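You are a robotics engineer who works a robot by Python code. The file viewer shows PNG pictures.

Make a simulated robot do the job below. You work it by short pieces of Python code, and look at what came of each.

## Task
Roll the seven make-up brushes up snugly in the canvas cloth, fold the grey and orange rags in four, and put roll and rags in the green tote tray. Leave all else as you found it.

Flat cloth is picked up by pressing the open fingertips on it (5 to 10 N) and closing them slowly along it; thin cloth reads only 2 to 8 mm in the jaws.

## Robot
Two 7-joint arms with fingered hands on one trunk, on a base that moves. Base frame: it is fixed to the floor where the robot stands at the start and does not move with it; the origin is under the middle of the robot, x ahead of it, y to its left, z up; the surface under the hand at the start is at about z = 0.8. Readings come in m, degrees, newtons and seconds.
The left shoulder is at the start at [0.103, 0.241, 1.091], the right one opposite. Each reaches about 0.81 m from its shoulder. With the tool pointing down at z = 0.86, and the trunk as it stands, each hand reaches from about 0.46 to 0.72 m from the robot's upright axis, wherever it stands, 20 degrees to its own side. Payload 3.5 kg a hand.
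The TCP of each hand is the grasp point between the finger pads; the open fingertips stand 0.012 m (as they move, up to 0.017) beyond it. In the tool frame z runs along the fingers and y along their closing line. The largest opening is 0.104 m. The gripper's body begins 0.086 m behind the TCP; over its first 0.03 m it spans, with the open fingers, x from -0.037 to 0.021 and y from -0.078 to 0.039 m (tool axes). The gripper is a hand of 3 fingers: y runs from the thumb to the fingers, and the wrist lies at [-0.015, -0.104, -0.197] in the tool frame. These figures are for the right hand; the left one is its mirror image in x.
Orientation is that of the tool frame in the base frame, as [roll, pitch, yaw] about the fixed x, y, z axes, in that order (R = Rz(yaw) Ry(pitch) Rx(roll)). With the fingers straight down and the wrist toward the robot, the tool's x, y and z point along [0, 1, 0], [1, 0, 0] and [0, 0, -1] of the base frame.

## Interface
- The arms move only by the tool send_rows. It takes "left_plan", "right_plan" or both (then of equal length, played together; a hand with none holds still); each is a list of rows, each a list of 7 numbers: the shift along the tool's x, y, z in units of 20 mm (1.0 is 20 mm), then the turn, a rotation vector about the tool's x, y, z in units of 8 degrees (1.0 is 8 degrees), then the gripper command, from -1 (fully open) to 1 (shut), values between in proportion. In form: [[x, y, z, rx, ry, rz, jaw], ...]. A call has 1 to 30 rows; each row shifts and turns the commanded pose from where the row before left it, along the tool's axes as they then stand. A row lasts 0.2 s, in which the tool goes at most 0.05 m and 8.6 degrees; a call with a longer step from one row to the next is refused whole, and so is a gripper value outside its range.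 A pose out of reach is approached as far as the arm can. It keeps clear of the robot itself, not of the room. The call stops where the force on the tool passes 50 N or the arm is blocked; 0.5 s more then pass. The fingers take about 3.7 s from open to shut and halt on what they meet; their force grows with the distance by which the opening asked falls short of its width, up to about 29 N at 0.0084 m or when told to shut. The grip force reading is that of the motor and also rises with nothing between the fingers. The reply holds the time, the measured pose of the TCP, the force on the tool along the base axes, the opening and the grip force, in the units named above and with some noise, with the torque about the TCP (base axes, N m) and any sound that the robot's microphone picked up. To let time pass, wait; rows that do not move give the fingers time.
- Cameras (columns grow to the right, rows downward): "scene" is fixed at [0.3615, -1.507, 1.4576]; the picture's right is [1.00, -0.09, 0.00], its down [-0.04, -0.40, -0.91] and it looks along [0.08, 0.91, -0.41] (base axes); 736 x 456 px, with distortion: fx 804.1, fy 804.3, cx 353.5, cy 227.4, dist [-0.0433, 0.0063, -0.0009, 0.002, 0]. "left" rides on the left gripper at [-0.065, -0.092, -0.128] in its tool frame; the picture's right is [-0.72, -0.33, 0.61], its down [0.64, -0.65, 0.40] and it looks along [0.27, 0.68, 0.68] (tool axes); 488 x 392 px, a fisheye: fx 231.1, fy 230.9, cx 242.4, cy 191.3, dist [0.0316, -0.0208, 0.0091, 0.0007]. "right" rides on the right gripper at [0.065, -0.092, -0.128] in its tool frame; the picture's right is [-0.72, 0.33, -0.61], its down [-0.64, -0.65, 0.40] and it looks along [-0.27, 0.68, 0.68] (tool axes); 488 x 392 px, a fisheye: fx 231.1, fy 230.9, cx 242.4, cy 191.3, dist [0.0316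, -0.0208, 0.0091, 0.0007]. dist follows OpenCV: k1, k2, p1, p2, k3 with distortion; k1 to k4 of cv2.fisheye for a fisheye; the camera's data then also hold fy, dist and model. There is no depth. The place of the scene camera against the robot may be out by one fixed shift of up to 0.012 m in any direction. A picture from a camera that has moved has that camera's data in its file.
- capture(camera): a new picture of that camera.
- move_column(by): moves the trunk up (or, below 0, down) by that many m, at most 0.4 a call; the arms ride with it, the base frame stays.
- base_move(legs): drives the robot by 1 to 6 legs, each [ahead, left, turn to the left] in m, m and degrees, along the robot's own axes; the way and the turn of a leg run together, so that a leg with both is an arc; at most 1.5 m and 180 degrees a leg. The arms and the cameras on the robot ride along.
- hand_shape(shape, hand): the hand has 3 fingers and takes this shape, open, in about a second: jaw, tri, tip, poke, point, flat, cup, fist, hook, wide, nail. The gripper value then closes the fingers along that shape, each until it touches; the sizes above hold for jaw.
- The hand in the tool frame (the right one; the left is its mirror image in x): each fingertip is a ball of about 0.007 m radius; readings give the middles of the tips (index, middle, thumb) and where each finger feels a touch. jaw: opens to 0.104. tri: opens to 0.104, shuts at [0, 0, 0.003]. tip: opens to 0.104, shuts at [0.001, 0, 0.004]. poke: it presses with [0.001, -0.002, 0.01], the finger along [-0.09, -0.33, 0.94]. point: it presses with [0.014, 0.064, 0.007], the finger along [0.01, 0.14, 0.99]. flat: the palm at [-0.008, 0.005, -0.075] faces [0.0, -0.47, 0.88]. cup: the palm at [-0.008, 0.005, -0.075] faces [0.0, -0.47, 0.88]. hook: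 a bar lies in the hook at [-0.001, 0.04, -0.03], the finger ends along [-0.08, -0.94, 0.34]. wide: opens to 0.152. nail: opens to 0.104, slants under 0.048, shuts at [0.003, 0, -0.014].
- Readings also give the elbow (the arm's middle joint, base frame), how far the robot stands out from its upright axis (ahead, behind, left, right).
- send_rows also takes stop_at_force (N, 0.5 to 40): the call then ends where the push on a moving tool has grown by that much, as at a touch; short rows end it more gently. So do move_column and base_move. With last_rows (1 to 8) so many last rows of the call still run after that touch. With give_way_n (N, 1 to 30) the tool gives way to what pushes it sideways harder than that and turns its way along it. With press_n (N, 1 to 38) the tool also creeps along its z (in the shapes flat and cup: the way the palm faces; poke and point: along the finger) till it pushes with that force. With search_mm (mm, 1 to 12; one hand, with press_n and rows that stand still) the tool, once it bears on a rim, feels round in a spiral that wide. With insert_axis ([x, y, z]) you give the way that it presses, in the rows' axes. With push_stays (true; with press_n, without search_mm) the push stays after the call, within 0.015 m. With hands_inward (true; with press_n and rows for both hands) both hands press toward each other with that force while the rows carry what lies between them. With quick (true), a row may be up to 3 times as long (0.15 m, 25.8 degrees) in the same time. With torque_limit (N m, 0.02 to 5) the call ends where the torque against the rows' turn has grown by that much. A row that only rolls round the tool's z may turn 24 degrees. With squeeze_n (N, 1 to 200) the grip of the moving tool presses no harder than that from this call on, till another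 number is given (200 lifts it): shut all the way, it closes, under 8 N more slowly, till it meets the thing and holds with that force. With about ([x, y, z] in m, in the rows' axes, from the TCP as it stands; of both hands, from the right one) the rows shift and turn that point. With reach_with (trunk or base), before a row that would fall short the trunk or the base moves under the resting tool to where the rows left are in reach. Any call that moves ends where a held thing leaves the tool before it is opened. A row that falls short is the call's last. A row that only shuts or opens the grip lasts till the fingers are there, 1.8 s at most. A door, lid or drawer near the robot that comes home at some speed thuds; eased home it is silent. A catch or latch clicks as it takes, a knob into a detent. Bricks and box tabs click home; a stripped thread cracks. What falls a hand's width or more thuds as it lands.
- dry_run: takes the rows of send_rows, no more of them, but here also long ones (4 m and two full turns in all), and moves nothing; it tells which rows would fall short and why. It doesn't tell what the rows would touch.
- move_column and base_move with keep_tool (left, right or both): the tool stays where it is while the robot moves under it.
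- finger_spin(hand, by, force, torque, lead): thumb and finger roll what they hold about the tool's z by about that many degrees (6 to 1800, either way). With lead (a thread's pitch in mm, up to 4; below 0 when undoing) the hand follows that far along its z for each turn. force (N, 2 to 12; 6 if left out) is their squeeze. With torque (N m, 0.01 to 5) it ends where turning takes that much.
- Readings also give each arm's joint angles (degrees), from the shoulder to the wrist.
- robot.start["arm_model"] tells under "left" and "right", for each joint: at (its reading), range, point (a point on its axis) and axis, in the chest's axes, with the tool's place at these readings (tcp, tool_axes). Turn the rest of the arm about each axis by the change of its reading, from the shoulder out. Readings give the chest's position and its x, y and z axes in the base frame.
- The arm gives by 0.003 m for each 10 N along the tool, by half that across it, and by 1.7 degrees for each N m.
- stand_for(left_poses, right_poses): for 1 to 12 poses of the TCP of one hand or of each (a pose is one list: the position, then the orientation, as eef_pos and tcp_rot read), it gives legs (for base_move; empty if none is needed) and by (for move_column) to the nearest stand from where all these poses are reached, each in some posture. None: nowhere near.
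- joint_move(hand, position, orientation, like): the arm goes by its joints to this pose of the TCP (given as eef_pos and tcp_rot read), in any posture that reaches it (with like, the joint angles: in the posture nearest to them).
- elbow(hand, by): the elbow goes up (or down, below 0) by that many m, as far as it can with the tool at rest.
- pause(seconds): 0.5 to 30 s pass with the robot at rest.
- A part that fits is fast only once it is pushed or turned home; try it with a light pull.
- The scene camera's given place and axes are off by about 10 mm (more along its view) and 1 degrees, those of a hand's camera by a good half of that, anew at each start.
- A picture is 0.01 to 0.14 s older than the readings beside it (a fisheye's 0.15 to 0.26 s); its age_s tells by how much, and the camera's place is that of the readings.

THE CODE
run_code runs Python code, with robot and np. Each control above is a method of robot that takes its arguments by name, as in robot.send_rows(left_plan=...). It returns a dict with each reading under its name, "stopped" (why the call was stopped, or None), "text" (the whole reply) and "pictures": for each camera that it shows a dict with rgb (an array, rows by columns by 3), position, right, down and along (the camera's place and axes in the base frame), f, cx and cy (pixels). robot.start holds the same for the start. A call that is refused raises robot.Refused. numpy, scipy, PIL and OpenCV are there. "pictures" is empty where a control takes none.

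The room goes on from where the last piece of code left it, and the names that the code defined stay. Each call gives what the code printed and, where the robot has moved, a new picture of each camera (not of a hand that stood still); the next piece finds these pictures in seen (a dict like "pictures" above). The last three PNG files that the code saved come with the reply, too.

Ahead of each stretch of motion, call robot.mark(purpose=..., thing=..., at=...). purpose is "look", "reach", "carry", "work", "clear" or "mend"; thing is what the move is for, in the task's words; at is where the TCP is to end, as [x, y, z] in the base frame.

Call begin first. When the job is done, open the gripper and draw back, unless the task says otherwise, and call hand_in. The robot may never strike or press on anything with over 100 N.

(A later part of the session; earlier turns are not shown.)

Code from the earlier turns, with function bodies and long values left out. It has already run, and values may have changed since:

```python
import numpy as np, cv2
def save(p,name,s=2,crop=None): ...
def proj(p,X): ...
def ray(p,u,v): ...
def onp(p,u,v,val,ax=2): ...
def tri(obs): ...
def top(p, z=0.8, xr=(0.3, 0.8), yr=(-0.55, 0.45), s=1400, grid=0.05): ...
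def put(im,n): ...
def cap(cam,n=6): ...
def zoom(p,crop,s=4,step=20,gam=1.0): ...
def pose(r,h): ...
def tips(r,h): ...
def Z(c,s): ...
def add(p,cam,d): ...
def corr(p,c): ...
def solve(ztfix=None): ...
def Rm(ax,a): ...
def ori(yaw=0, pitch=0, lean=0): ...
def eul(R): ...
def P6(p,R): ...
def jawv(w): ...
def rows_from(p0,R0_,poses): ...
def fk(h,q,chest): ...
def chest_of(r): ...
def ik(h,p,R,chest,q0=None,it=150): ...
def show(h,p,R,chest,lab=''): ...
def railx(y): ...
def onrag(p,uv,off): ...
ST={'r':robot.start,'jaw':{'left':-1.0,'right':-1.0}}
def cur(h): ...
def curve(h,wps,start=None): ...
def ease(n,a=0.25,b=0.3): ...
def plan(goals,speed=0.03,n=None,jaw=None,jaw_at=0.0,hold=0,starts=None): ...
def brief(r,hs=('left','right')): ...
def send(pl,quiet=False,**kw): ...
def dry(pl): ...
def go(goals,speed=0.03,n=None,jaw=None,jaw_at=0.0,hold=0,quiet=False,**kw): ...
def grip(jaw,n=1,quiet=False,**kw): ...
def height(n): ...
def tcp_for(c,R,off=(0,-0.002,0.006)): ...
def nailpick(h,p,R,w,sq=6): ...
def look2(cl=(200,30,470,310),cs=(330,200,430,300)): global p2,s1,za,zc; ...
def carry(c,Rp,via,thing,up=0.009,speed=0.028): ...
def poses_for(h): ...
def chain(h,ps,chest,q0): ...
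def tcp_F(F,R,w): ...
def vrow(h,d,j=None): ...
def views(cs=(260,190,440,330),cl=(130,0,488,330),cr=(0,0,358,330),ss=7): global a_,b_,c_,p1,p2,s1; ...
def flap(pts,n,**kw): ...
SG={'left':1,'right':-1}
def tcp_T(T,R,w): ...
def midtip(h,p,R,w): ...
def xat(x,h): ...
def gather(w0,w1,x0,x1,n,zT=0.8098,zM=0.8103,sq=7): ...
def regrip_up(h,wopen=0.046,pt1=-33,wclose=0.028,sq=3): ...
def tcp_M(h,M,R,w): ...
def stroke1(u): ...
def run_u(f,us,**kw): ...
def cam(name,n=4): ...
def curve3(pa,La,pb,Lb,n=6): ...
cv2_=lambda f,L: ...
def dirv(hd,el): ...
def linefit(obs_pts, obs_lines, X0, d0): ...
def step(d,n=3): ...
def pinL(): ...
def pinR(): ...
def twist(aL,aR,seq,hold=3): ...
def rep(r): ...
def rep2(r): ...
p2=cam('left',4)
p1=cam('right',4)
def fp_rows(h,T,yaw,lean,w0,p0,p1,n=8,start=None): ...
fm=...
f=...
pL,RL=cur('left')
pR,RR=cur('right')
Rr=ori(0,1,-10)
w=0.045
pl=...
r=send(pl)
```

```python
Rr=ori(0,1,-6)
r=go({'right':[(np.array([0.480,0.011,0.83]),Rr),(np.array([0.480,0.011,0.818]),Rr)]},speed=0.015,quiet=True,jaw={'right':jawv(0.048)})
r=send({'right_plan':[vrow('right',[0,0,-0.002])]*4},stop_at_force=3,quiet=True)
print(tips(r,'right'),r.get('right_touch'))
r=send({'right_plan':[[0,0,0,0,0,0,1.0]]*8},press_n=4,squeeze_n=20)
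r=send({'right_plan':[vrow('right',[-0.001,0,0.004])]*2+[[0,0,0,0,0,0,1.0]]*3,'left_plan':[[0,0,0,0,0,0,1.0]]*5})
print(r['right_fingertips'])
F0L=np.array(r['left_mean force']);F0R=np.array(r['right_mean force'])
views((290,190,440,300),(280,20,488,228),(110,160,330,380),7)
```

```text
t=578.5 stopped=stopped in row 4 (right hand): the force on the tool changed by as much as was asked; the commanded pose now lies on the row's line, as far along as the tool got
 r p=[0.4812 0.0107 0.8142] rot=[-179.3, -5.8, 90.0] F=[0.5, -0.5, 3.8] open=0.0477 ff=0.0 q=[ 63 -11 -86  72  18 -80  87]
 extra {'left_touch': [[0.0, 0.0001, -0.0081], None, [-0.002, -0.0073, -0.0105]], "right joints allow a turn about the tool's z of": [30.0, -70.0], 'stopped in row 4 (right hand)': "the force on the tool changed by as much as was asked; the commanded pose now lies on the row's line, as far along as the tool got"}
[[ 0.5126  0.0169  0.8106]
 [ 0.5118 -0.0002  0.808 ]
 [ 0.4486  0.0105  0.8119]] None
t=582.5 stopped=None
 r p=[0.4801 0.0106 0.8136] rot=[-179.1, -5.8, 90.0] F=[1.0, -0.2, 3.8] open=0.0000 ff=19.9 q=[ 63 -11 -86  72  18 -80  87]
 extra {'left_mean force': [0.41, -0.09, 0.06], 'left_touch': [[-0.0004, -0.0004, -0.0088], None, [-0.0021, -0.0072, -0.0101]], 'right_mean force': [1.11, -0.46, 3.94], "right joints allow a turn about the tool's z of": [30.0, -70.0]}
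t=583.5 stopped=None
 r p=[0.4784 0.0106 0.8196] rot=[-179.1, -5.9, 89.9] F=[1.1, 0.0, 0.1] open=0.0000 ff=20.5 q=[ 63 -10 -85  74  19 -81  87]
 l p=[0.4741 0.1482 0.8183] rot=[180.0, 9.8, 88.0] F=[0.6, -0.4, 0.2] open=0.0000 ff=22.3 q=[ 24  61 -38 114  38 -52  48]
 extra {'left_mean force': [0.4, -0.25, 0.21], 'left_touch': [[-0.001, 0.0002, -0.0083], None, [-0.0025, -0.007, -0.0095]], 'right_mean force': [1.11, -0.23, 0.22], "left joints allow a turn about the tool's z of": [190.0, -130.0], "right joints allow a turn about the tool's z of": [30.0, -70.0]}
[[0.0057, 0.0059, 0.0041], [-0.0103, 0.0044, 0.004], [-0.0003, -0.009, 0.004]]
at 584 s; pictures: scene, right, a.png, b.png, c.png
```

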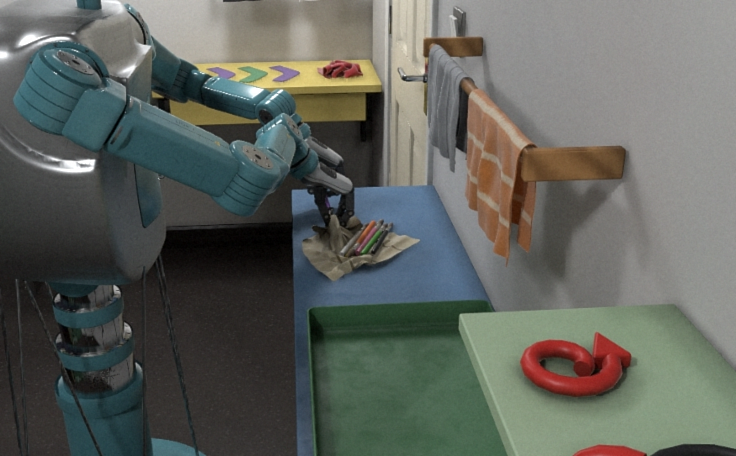

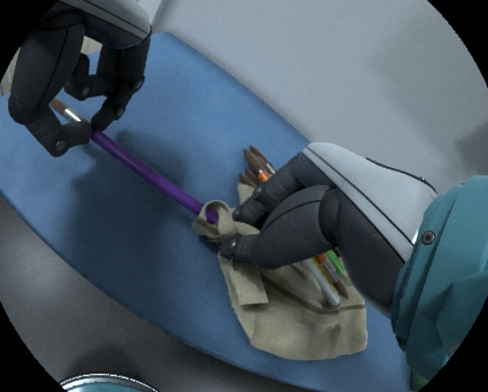

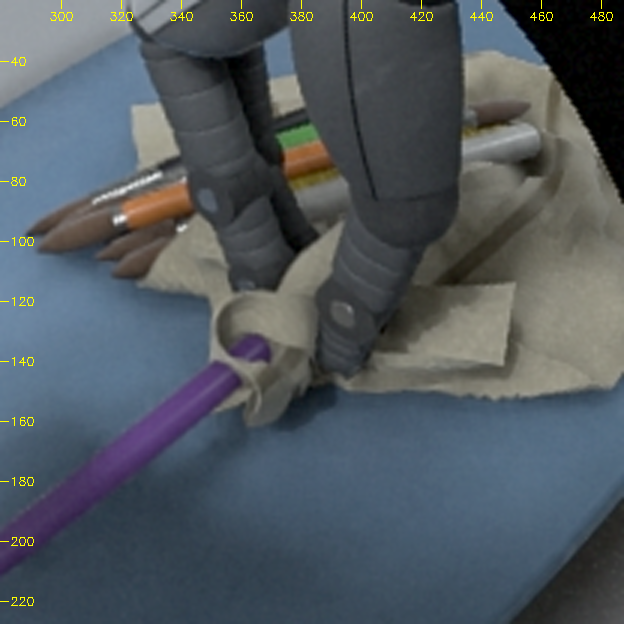

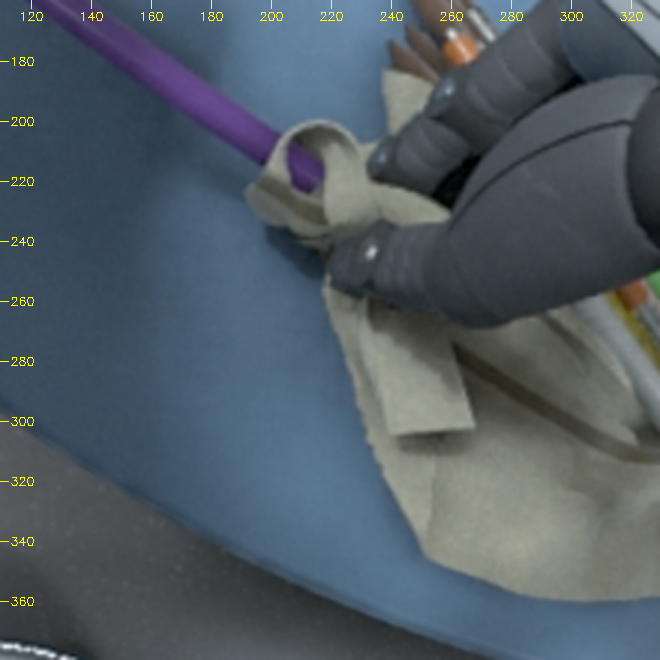

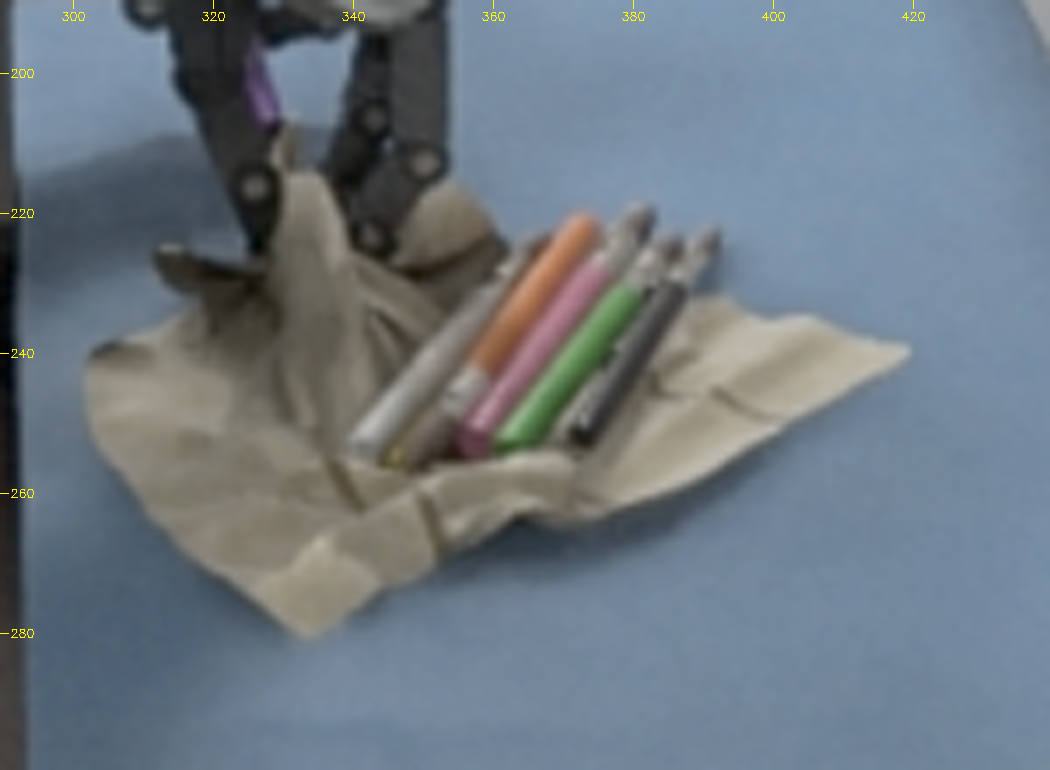

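```python
robot.mark(purpose='mend',thing='purple make-up brush',at=[0.474,0.21,0.82])
fm=0
for i in range(12):
    d=0.003 if fm<3 else 0.0017
    r=send({'left_plan':[vrow('left',[0,d,0])]*3+[[0,0,0,0,0,0,1.0]]*2,'right_plan':[[0,0,0,0,0,0,1.0]]*5},quiet=True);f=rep2(r);fm=max(fm,f)
    if r['stopped'] or f>25 or (fm>5 and f<2.5): break
views((290,190,440,300),(280,20,488,228),(90,140,310,360),7)
```

```text
L=0.1473 [ 0.1 -2.  -0.5] [-0.1  2.   0. ] ff 22.0 20.2 0.0 [[-0.0014, 0.0002, -0.0076], None, [-0.0016, -0.0066, -0.0104]] None None
L=0.1528 [ 0.4 -6.  -0.5] [0.4 6.3 0.1] ff 22.0 19.9 0.0 [[-0.002, 0.0014, -0.0079], None, [-0.0024, -0.0073, -0.01]] None None
L=0.1554 [ 0.2 -8.2 -0.3] [0.2 8.4 0.2] ff 22.2 20.2 0.0 [[-0.0012, 0.0014, -0.0082], None, [-0.0038, -0.0064, -0.0106]] None None
L=0.1588 [  0.1 -10.8  -0.6] [-0.1 11.   0. ] ff 22.2 19.3 0.0 [[-0.0022, 0.0001, -0.009], None, [-0.0046, -0.0069, -0.0099]] None None
L=0.1620 [  0.2 -12.4  -0.7] [-0.1 12.4 -0.2] ff 22.1 19.8 0.0 [[-0.0018, 0.0002, -0.0076], None, [-0.0042, -0.007, -0.0103]] None None
L=0.1661 [  1. -13.  -1.] [-0.1 13.6  0.3] ff 21.9 19.7 0.0 [[-0.0017, 0.0009, -0.0088], None, [-0.004, -0.0069, -0.0096]] None None
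L=0.1726 [  0.7 -12.   -0.8] [ 0.  11.6  0.8] ff 22.2 20.2 0.0 [[-0.0019, 0.0008, -0.0076], None, [-0.004, -0.0071, -0.0104]] None None
L=0.1754 [  0.6 -13.1  -0.9] [-0.3 14.1  0.7] ff 22.1 19.9 0.0 [[-0.002, 0.0008, -0.0075], None, [-0.0034, -0.0072, -0.0097]] None None
L=0.1791 [  0.6 -13.1  -1.4] [-0.4 17.   0.4] ff 21.8 20.0 0.0 [[-0.0019, 0.0011, -0.0079], None, [-0.0025, -0.0069, -0.0093]] None None
L=0.1992 [-0.1  0.7 -0.5] [ 0.5  0.5 -0.5] ff 21.9 19.9 0.0 [[-0.0002, 0.0004, -0.0069], None, [-0.0023, -0.0079, -0.0105]] None None
at 596 s; pictures: scene, left, a.png, b.png, c.png
```

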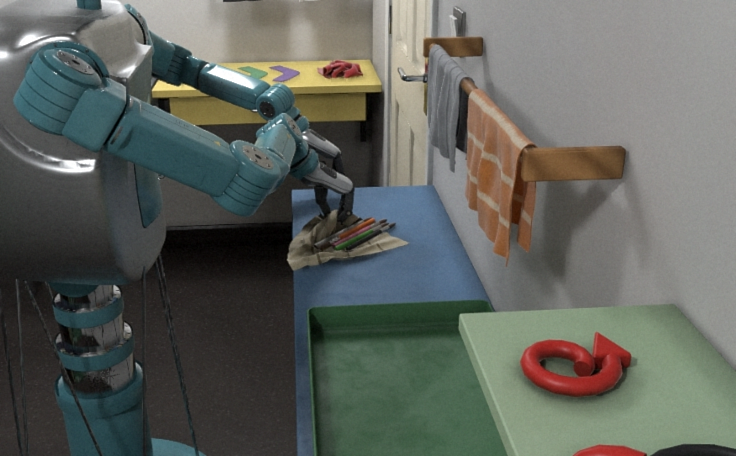

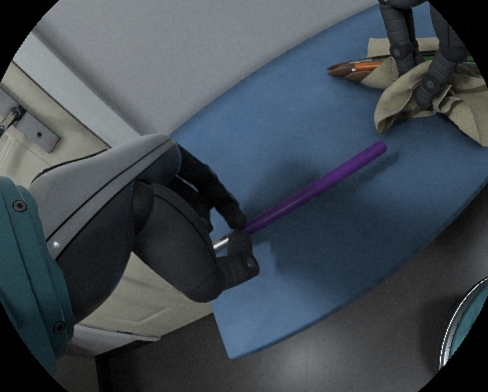

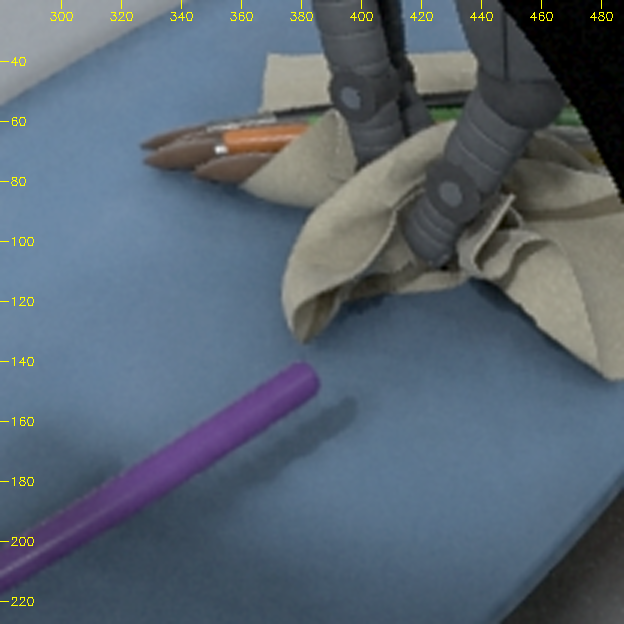

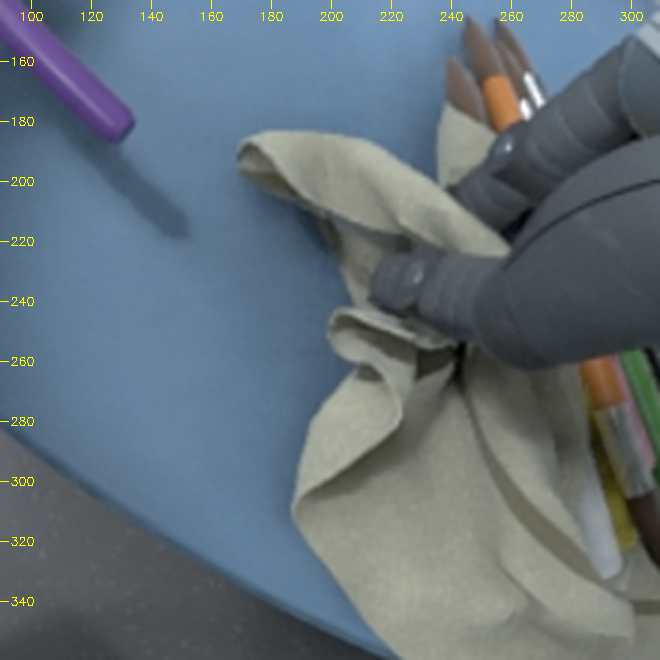

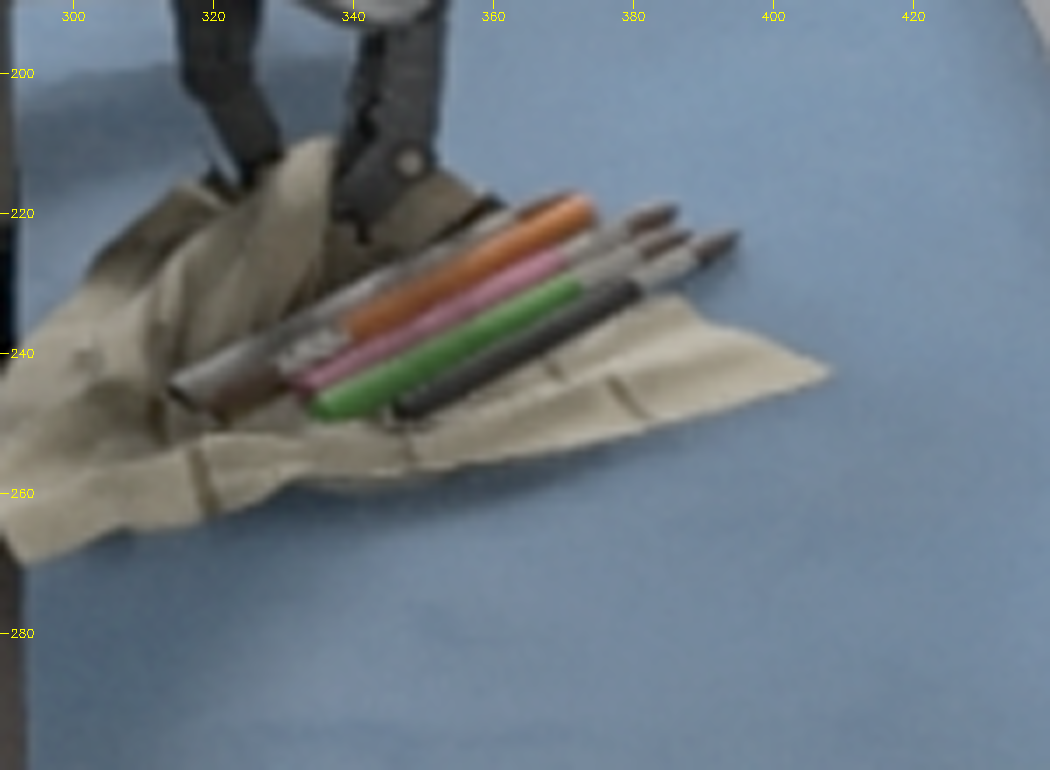

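```python
pL,RL=cur('left');pR,RR=cur('right')
robot.mark(purpose='mend',thing='purple make-up brush',at=[0.60,0.185,0.80])
r=grip({'right':jawv(0.04)},n=1,quiet=True)
pl=plan({'left':[(np.array([0.53,0.195,0.828]),RL),(np.array([0.60,0.185,0.81]),RL)],'right':[(pR+[0,-0.005,0.04],RR),(np.array([0.46,-0.13,0.93]),ori(0,0,-10))]},speed=0.02,hold=1)
print(dry(pl).split('\n')[0])
r=send(pl)
r=send({'left_plan':[vrow('left',[0,0,-0.002])]*7},stop_at_force=3)
views((260,190,440,300),(200,20,488,308),(60,120,340,392),6)
```

```text
14 rows: every row is in reach
left fingertips at the last pose, as now bent (base frame): [[0.605, 0.183, 0.823], [0.598, 0.204, 0.867], [0.589, 0.187, 0.824]]
right fingertips at the last pose, as now bent (base frame): [[0.487, -0.123, 0.927], [0.487, -0.14, 0.924], [0.432, -0.129, 0.927]]
every row is in reach
t=600.3 stopped=None
 l p=[0.5994 0.1853 0.8102] rot=[-180.0, 9.8, 87.9] F=[0.0, 0.5, 0.0] open=0.0000 ff=21.9 q=[ 45  46 -42  79  53 -50  21]
 r p=[ 0.46   -0.1297  0.9302] rot=[180.0, -10.0, 90.1] F=[0.5, 0.9, 1.6] open=0.0400 ff=0.0 q=[ 76  20 -83 117  34 -92  94]
 extra {'left_touch': [[-0.0002, 0.0008, -0.0077], None, [-0.0022, -0.0069, -0.0093]], "left joints allow a turn about the tool's z of": [60.0, -110.0], "right joints allow a turn about the tool's z of": [90.0, -240.0]}
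t=602.1 stopped=None
 l p=[0.5995 0.1847 0.7962] rot=[-180.0, 9.8, 87.9] F=[0.5, 0.1, -0.3] open=0.0000 ff=21.9 q=[ 44  45 -42  77  53 -48  20]
 extra {'left_touch': [[-0.0011, 0.0012, -0.0075], None, [-0.0024, -0.0071, -0.0102]], "left joints allow a turn about the tool's z of": [60.0, -110.0]}
at 602 s; pictures: scene, right, left, a.png, b.png, c.png
```

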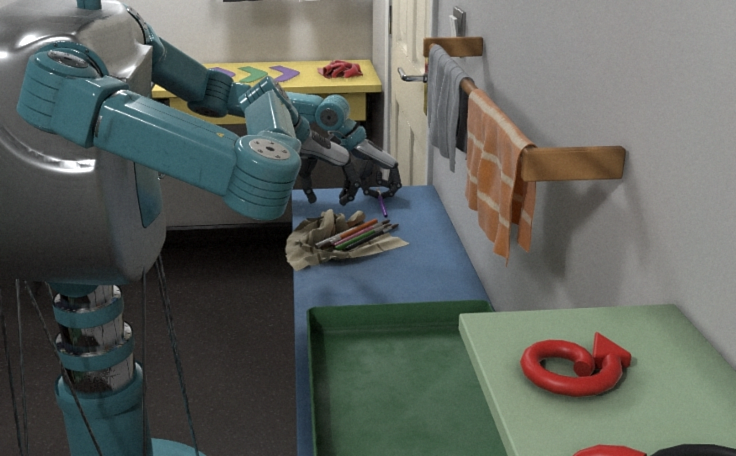

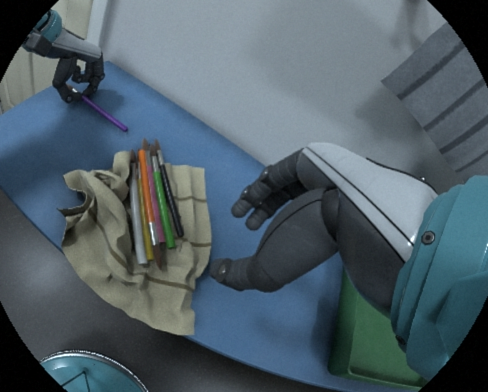

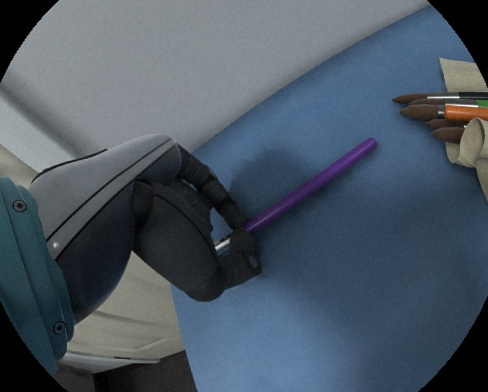

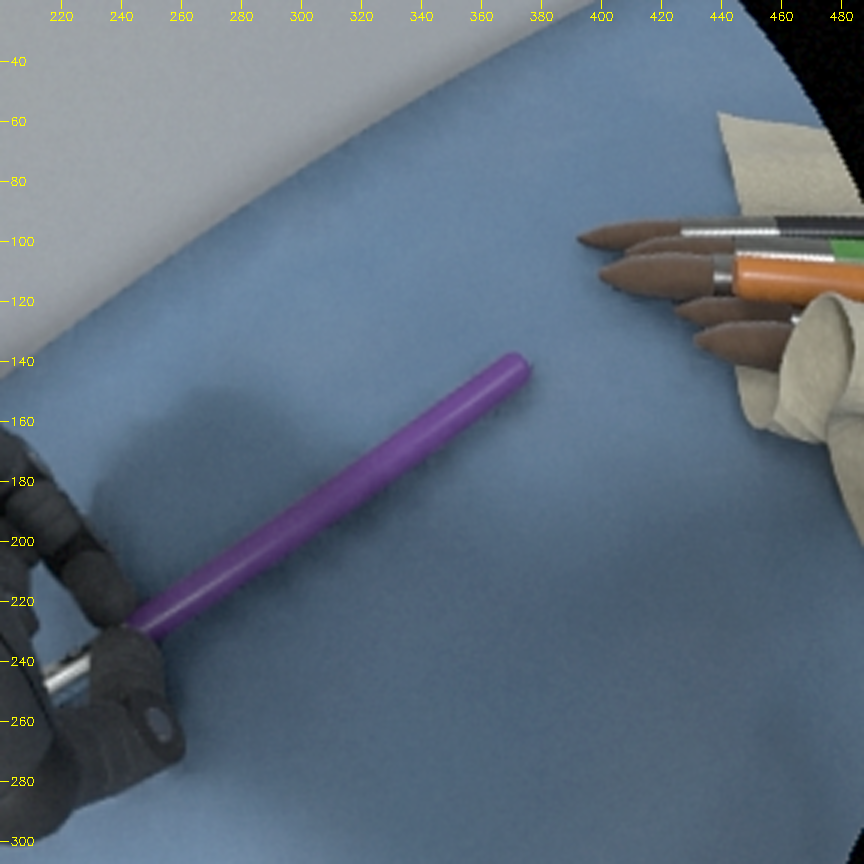

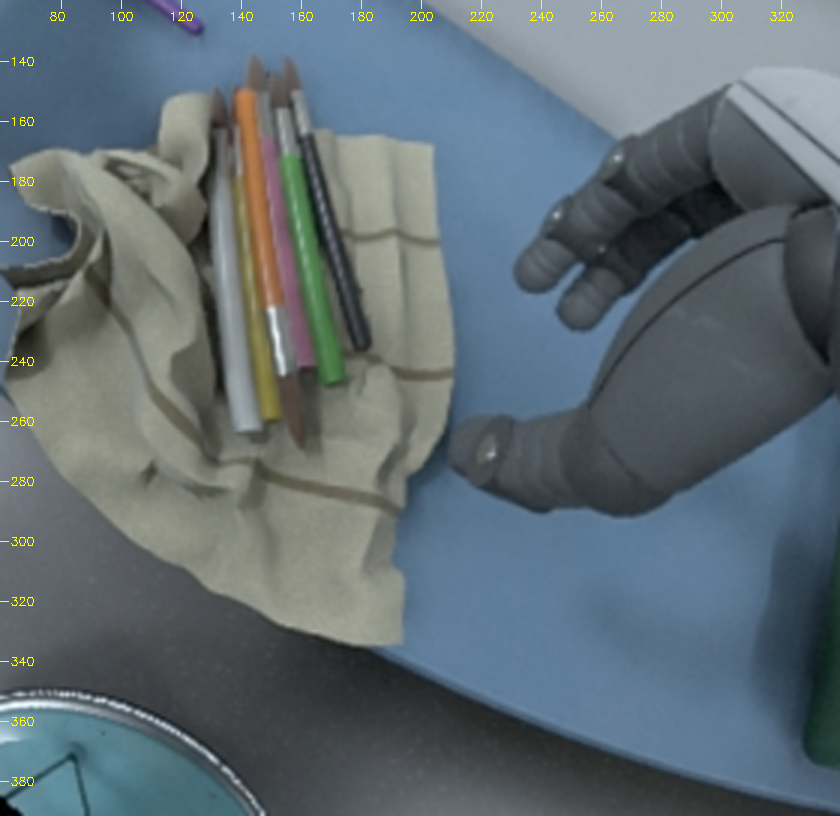

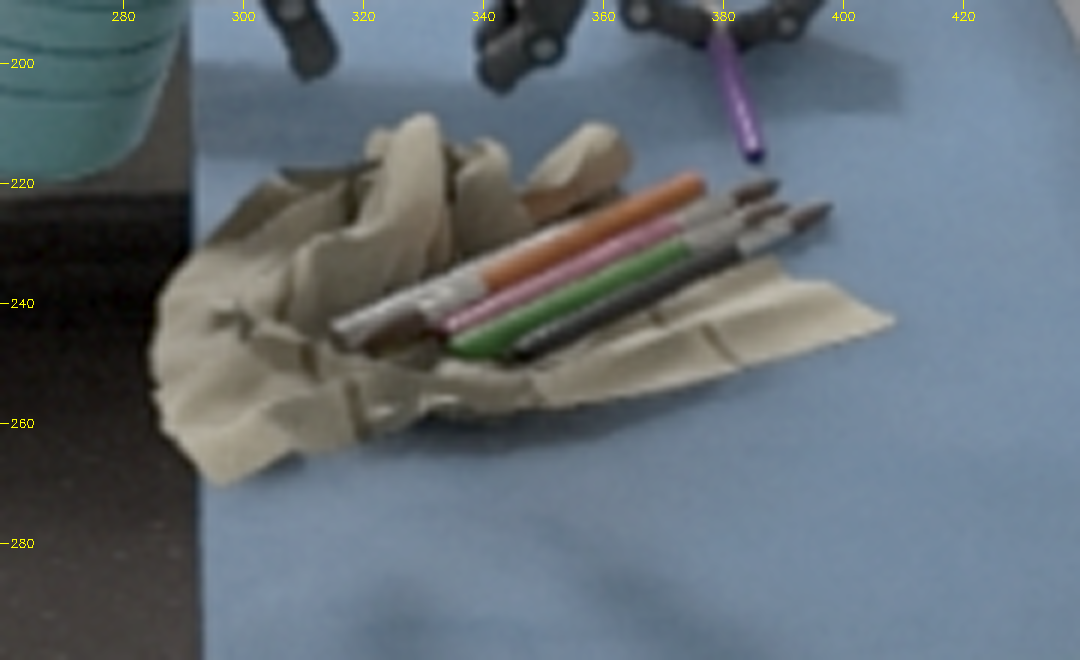

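```python
pL,RL=cur('left')
robot.mark(purpose='clear',thing='purple make-up brush',at=[0.58,0.06,0.90])
r=grip({'left':jawv(0.028)},n=2,quiet=True)
r=go({'left':[(pL+[0,0,0.035],RL),(np.array([0.585,0.07,0.90]),ori(-10,0,10))]},speed=0.025,quiet=True)
r=robot.hand_shape(shape='jaw',hand='left');ST['r']={**ST['r'],**r};ST['jaw']['left']=-1
p2=cam('left',3);p1=cam('right',3);s1=cam('scene',3)
put(np.hstack([top(p2,0.803,(0.35,0.70),(-0.22,0.12),2200),top(p1,0.803,(0.35,0.70),(-0.22,0.12),2200)]),'c.png')
put(zoom(p1,(50,130,250,350),5,gam=0.7),'b.png')
brief(ST['r'])
```

```text
t=606.8 stopped=None
 l p=[0.5856 0.0697 0.8999] rot=[180.0, 9.8, 80.4] F=[0.4, 0.7, -0.2] open=0.0988 ff=0.0 q=[ 53  41 -45  96  48 -67  33]
 r p=[ 0.4599 -0.13    0.9302] rot=[180.0, -10.2, 90.1] F=[0.5, 0.1, 1.6] open=0.0400 ff=0.1 q=[ 76  20 -83 117  34 -91  94]
 extra {"left joints allow a turn about the tool's z of": [90.0, -130.0]}
at 607 s; pictures: scene, left, c.png, b.png
```

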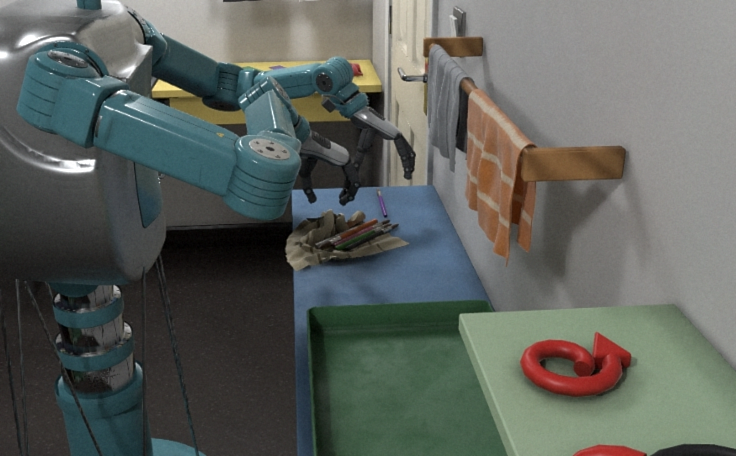

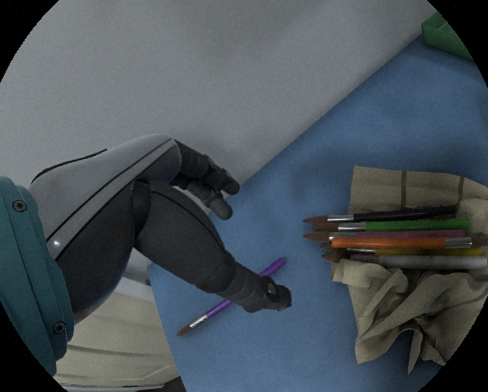

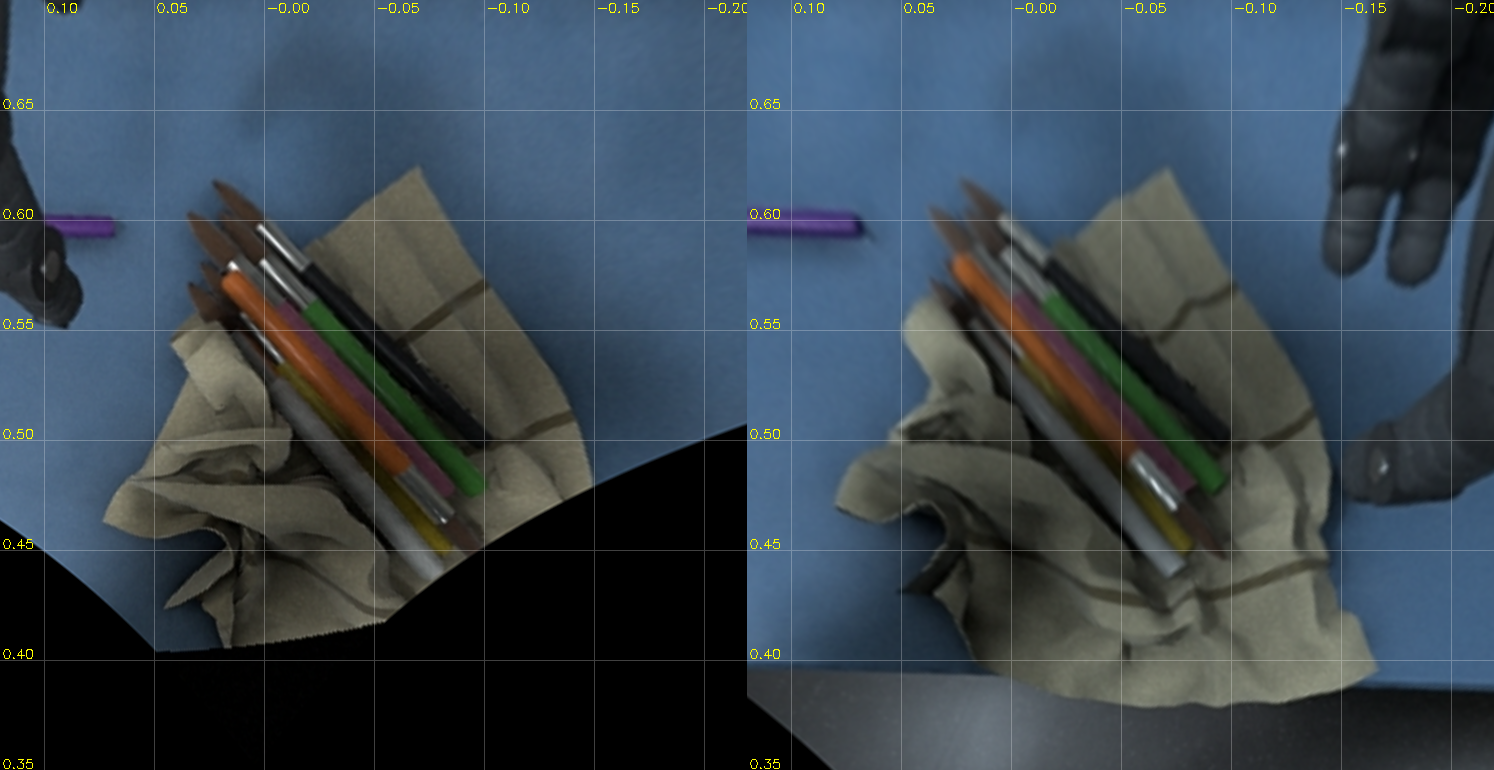

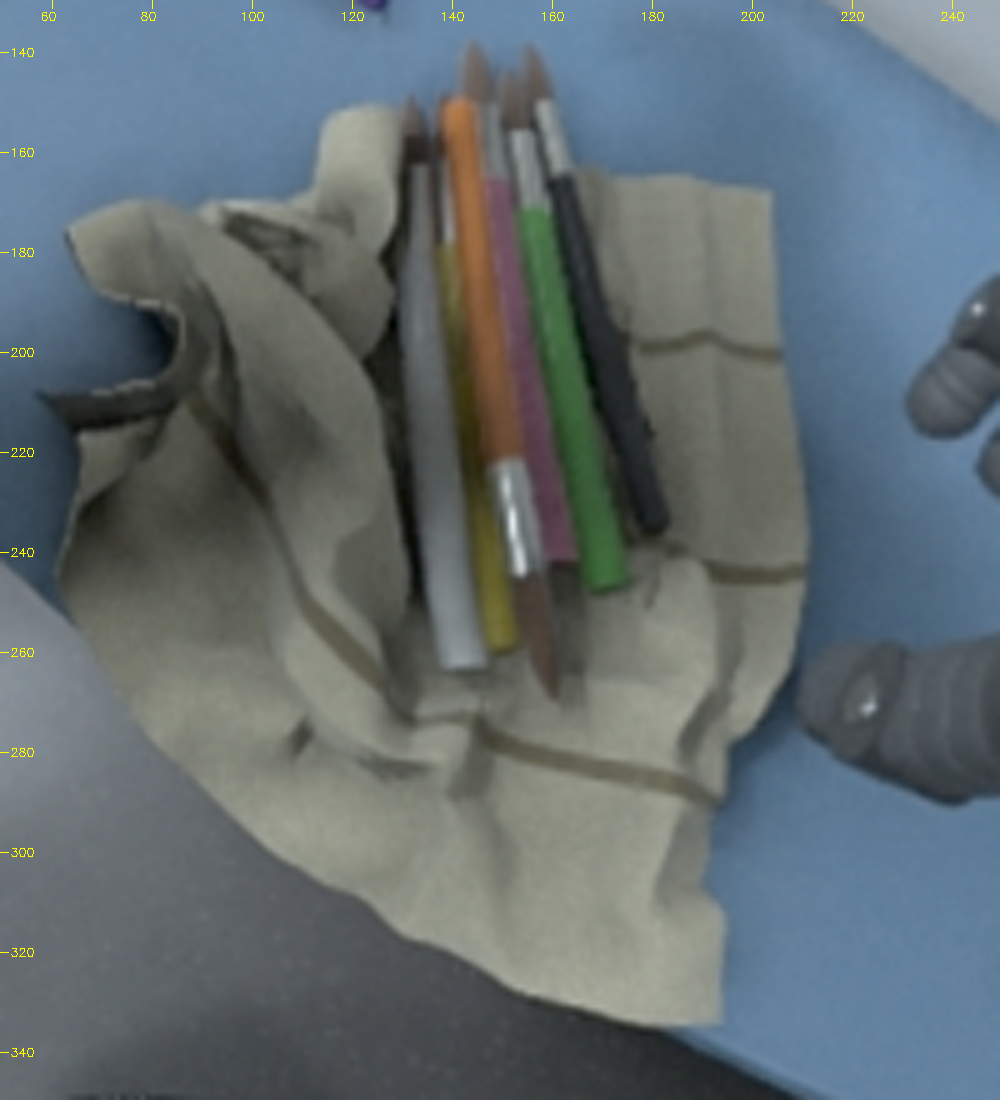

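```python
RLp=ori(-60,1,5);RRp=ori(15,1,-5);wl=0.02;wr=0.026
TL=np.array([0.5835,-0.0455,0.822]);TR=np.array([0.409,-0.133,0.822])
XL=tcp_T(TL,RLp,wl);XR=tcp_T(TR,RRp,wr)
robot.mark(purpose='mend',thing='canvas cloth',at=[float(a) for a in XL])
pl=plan({'left':[(XL+[0,0.005,0.04],RLp),(XL,RLp)],'right':[(XR+[0,0,0.04],RRp),(XR,RRp)]},speed=0.025,jaw={'left':jawv(wl),'right':jawv(wr)},hold=3)
print(dry(pl))
def swing(PL0,PR0,yl0,yr0,PL1,ang1,rad1,n,z=0.82,yl1=0,yr1=75):
    d=PR0-PL0;a0=np.degrees(np.arctan2(d[1],d[0]));r0=np.hypot(d[0],d[1]);out={'left':[],'right':[]}
    for i in range(1,n+1):
        u=i/n;c=PL0+(PL1-PL0)*u;a=np.radians(a0+(ang1-a0)*u);rr=r0+(rad1-r0)*min(1,2*u)
        out['left'].append((np.array([c[0],c[1],z]),ori(yl0+(yl1-yl0)*u,2,5)))
        out['right'].append((np.array([c[0]+rr*np.cos(a),c[1]+rr*np.sin(a),z]),ori(yr0+(yr1-yr0)*u,2,-5)))
    return out
sw=swing(XL,XR,-60,15,np.array([0.648,-0.03,0]),-87,0.196,6)
for h in SG:
    print(h,dry(plan({h:[((XL if h=='left' else XR),(RLp if h=='left' else RRp))]+sw[h]},speed=0.04)).split('\n')[0])
```

```text
17 rows: every row is in reach
left fingertips at the last pose, as now bent (base frame): [[0.614, -0.112, 0.821], [0.628, -0.104, 0.819], [0.561, -0.01, 0.824]]
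right fingertips at the last pose, as now bent (base frame): [[0.453, -0.115, 0.82], [0.457, -0.131, 0.818], [0.401, -0.135, 0.821]]
every row is in reach
left fingertips at the last pose, as now bent (base frame): [[0.614, -0.112, 0.821], [0.628, -0.104, 0.819], [0.561, -0.01, 0.824]]
right fingertips at the last pose, as now bent (base frame): [[0.453, -0.115, 0.82], [0.457, -0.131, 0.818], [0.401, -0.135, 0.821]]
24 rows: every row is in reach
left fingertips at the last pose, as now bent (base frame): [[0.703, -0.037, 0.816], [0.703, -0.02, 0.813], [0.588, -0.032, 0.821]]
left every row is in reach
15 rows: right hand would fall short: row 13, 14, 15 (row 13: the arm is stretched; short by 0.006 m and 1.0 degrees; the last pose is in reach with the trunk moved by -0.15 m; with reach_with the robot looks for a place from which the rows are in reach)
right fingertips at the last pose, as now bent (base frame): [[0.659, -0.199, 0.815], [0.675, -0.203, 0.814], [0.651, -0.253, 0.818]]
right right hand would fall short: row 13, 14, 15 (row 13: the arm is stretched; short by 0.006 m and 1.0 degrees; the last pose is in reach with the trunk moved by -0.15 m; with reach_with the robot looks for a place from which the rows are in reach)
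at 607 s; pictures: scene
```

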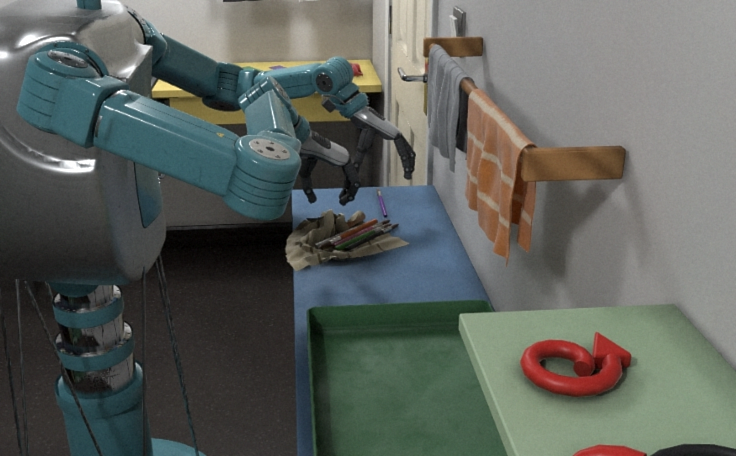

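```python
RRp=ori(-20,1,-5);TR=np.array([0.409,-0.121,0.822]);XR=tcp_T(TR,RRp,wr)
sw=swing(XL,XR,-60,-20,np.array([0.648,-0.03,0]),-87,0.196,6,yr1=35)
print(dry(plan({'right':[(XR,RRp)]+sw['right'],'left':[(XL,RLp)]+sw['left']},speed=0.04)).split('\n')[0])
pl=plan({'left':[(XL+[0,0.005,0.04],RLp),(XL,RLp)],'right':[(XR+[0,0,0.04],RRp),(XR,RRp)]},speed=0.025,jaw={'left':jawv(wl),'right':jawv(wr)},hold=3)
r=send(pl)
def foldpinch(spec,n=7,sq=12,press=6,dz=0.0085):
    # spec: h:(yaw,lean,w0); tips are about 1 cm over the cloth
    r=ST['r']
    pl={h+'_plan':[vrow(h,[0,0,-(tips(r,h)[2][2]-0.8115)/4])]*4 for h in spec}
    r=send(pl,quiet=True)
    pl={h+'_plan':fp_rows(h,tips(r,h)[2],y,l,w_,1,5.5,n) for h,(y,l,w_) in spec.items()}
    r0=send({h+'_plan':[[0,0,0,0,0,0,ST['jaw'][h]]]*3 for h in spec},press_n=press,quiet=True)
    for h in spec: print(h,tips(r0,h).round(4).tolist(),r0[h+'_force'])
    pl={h+'_plan':fp_rows(h,tips(r0,h)[2],y,l,w_,1,5.5,n) for h,(y,l,w_) in spec.items()}
    return send(pl,press_n=press,squeeze_n=sq)
if not r['stopped']:
    r=foldpinch({'left':(-60,5,wl),'right':(-20,-5,wr)})
views((260,190,440,300),(150,100,400,350),(100,120,350,370),6)
```

```text
24 rows: every row is in reach
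left fingertips at the last pose, as now bent (base frame): [[0.703, -0.037, 0.816], [0.703, -0.02, 0.813], [0.588, -0.032, 0.821]]
right fingertips at the last pose, as now bent (base frame): [[0.677, -0.206, 0.815], [0.686, -0.22, 0.814], [0.635, -0.242, 0.818]]
every row is in reach
t=610.4 stopped=None
 l p=[ 0.5915 -0.0605  0.8244] rot=[-179.3, 5.4, 29.9] F=[0.3, 0.0, -0.1] open=0.0211 ff=0.0 q=[ 61  18 -54  61  72 -62 -32]
 r p=[ 0.4277 -0.1282  0.8241] rot=[-179.1, -4.7, 69.9] F=[1.7, 0.1, 0.7] open=0.0259 ff=0.1 q=[  65   10  -92  106   22 -103  113]
 extra {'left_mean force': [0.31, -0.09, -0.04], 'right_mean force': [1.54, 0.02, 0.54], "left joints allow a turn about the tool's z of": [30.0, -130.0], "right joints allow a turn about the tool's z of": [70.0, -110.0]}
left [[0.5941, -0.0798, 0.8097], [0.6094, -0.0703, 0.8083], [0.5814, -0.0465, 0.8089]] [1.8, -0.3, 5.6]
right [[0.4497, -0.1289, 0.8077], [0.4434, -0.1438, 0.8079], [0.4087, -0.1203, 0.8089]] [1.6, 0.2, 8.1]
t=614.4 stopped=None
 l p=[ 0.585  -0.0535  0.8113] rot=[-174.5, 5.1, 30.6] F=[0.5, -3.0, 6.5] open=0.0074 ff=12.3 q=[ 62  17 -56  60  70 -64 -31]
 r p=[ 0.4165 -0.1229  0.8112] rot=[-174.6, -5.2, 69.6] F=[3.8, -0.3, 5.9] open=0.0107 ff=11.8 q=[  62   10  -91  105   24 -100  112]
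 extra {'left_mean force': [0.59, -2.52, 5.91], 'left_touch': [[-0.0023, 0.0077, 0.01], None, None], 'right_mean force': [3.78, -0.76, 5.73], "left joints allow a turn about the tool's z of": [20.0, -130.0], "right joints allow a turn about the tool's z of": [70.0, -100.0]}
at 615 s; pictures: scene, right, left, a.png, b.png, c.png
```

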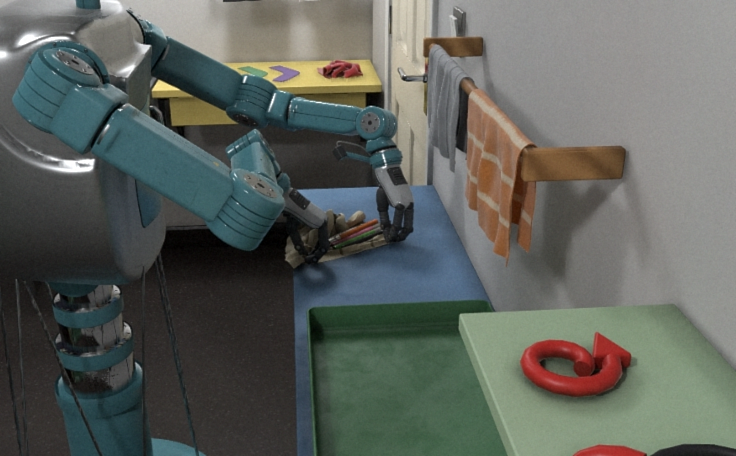

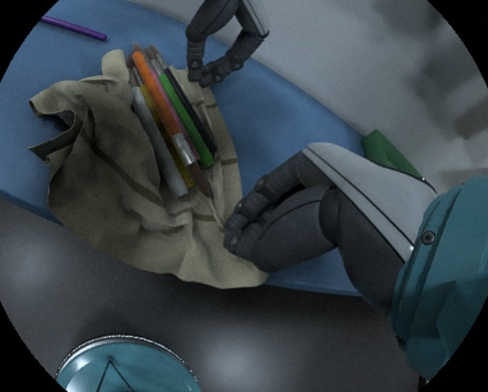

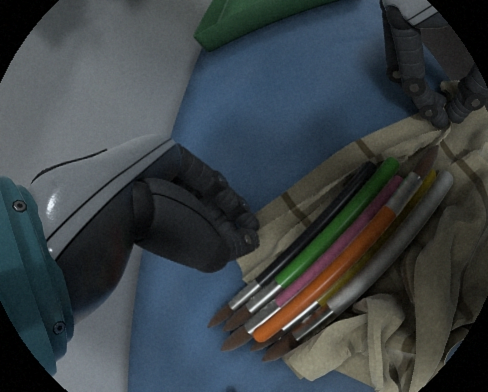

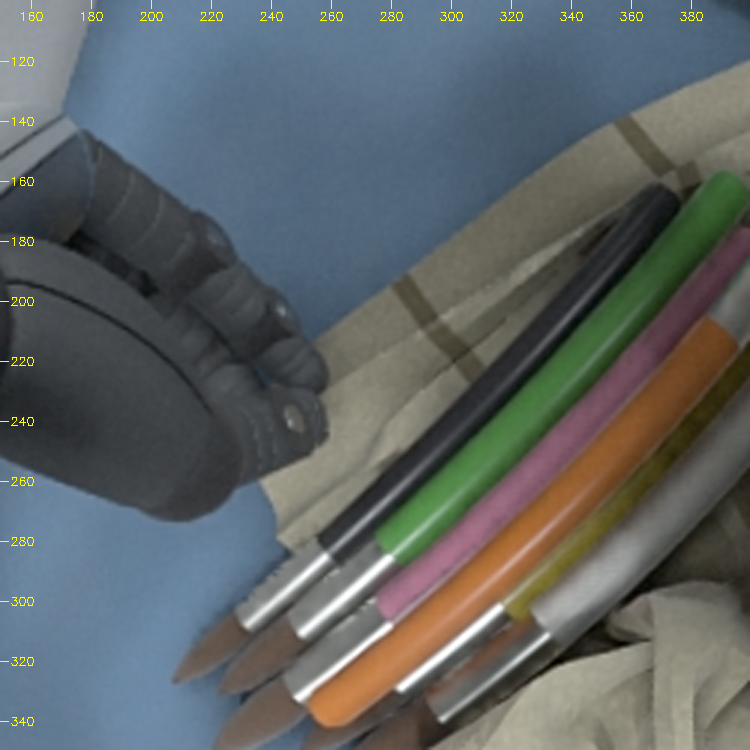

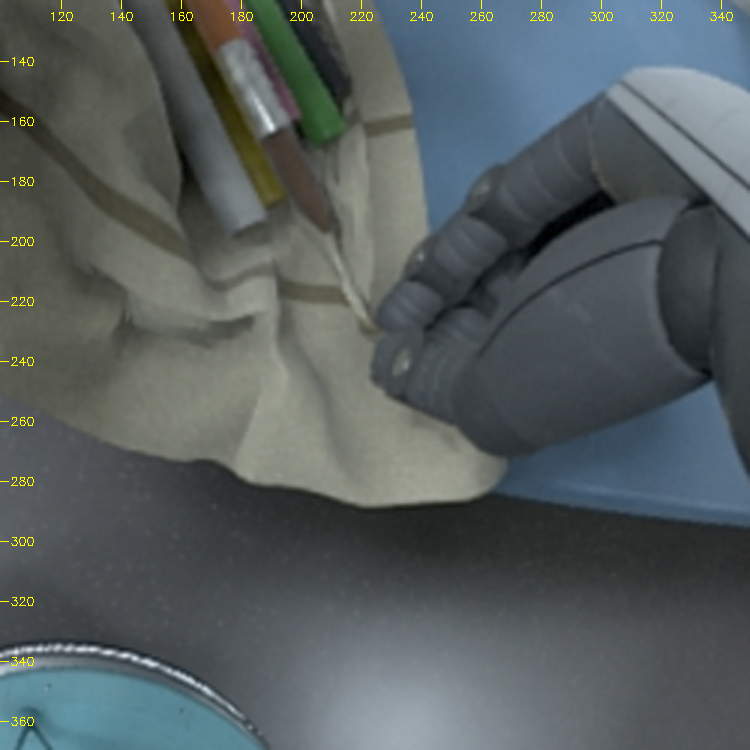

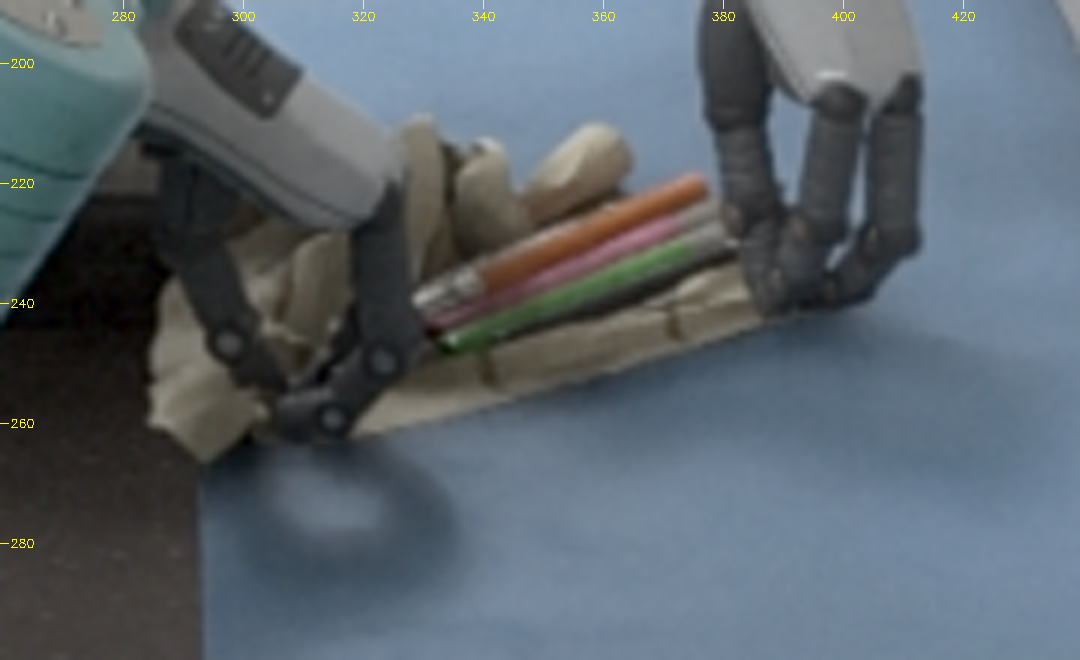

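```python
robot.mark(purpose='mend',thing='canvas cloth',at=[0.648,-0.03,0.82])
r=send({h+'_plan':[vrow(h,[0,0,0.004],1.0)]*2+[[0,0,0,0,0,0,1.0]]*2 for h in SG})
PL0,PR0=cur('left')[0],cur('right')[0]
sw=swing(PL0,PR0,-60,-20,np.array([0.648,-0.035,0]),-87,0.19,6,yr1=35,z=0.821)
pl=plan(sw,speed=0.015,hold=2)
n=len(pl['left_plan']);print(n,dry(pl).split('\n')[0])
half={k:v[:n//3] for k,v in pl.items()};rest={k:v[n//3:] for k,v in pl.items()}
if not r['stopped']: r=send(half)
views((260,190,440,300),(150,60,450,360),(60,100,360,392),6)
```

```text
t=616.4 stopped=None
 l p=[ 0.5841 -0.0518  0.8157] rot=[-174.1, 5.2, 30.6] F=[-0.4, -0.7, -0.7] open=0.0044 ff=12.6 q=[ 62  17 -56  61  70 -65 -30]
 r p=[ 0.415  -0.1225  0.817 ] rot=[-174.3, -5.0, 69.6] F=[1.3, 0.5, -0.4] open=0.0078 ff=11.6 q=[  63   10  -90  106   24 -101  112]
 extra {'left_mean force': [-0.41, -0.85, -0.56], 'right_mean force': [1.54, 0.33, -0.22], "left joints allow a turn about the tool's z of": [30.0, -130.0], "right joints allow a turn about the tool's z of": [70.0, -90.0]}
27 rows: every row is in reach
left fingertips at the last pose, as now bent (base frame): [[0.655, -0.041, 0.818], [0.654, -0.024, 0.817], [0.644, -0.035, 0.82]]
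right fingertips at the last pose, as now bent (base frame): [[0.662, -0.215, 0.817], [0.67, -0.23, 0.816], [0.654, -0.227, 0.819]]
27 every row is in reach
t=618.7 stopped=None
 l p=[ 0.6056 -0.0465  0.8209] rot=[-178.3, 4.8, 49.5] F=[-0.7, -1.1, -0.2] open=0.0044 ff=12.2 q=[ 58  20 -54  69  57 -58  -6]
 r p=[ 0.4811 -0.1856  0.8205] rot=[-177.8, -5.1, 89.4] F=[1.9, 1.3, 0.5] open=0.0074 ff=12.0 q=[ 70  26 -92 107  27 -77  91]
 extra {"left joints allow a turn about the tool's z of": [40.0, -110.0], "right joints allow a turn about the tool's z of": [120.0, -60.0]}
at 620 s; pictures: scene, right, left, a.png, b.png, c.png
```

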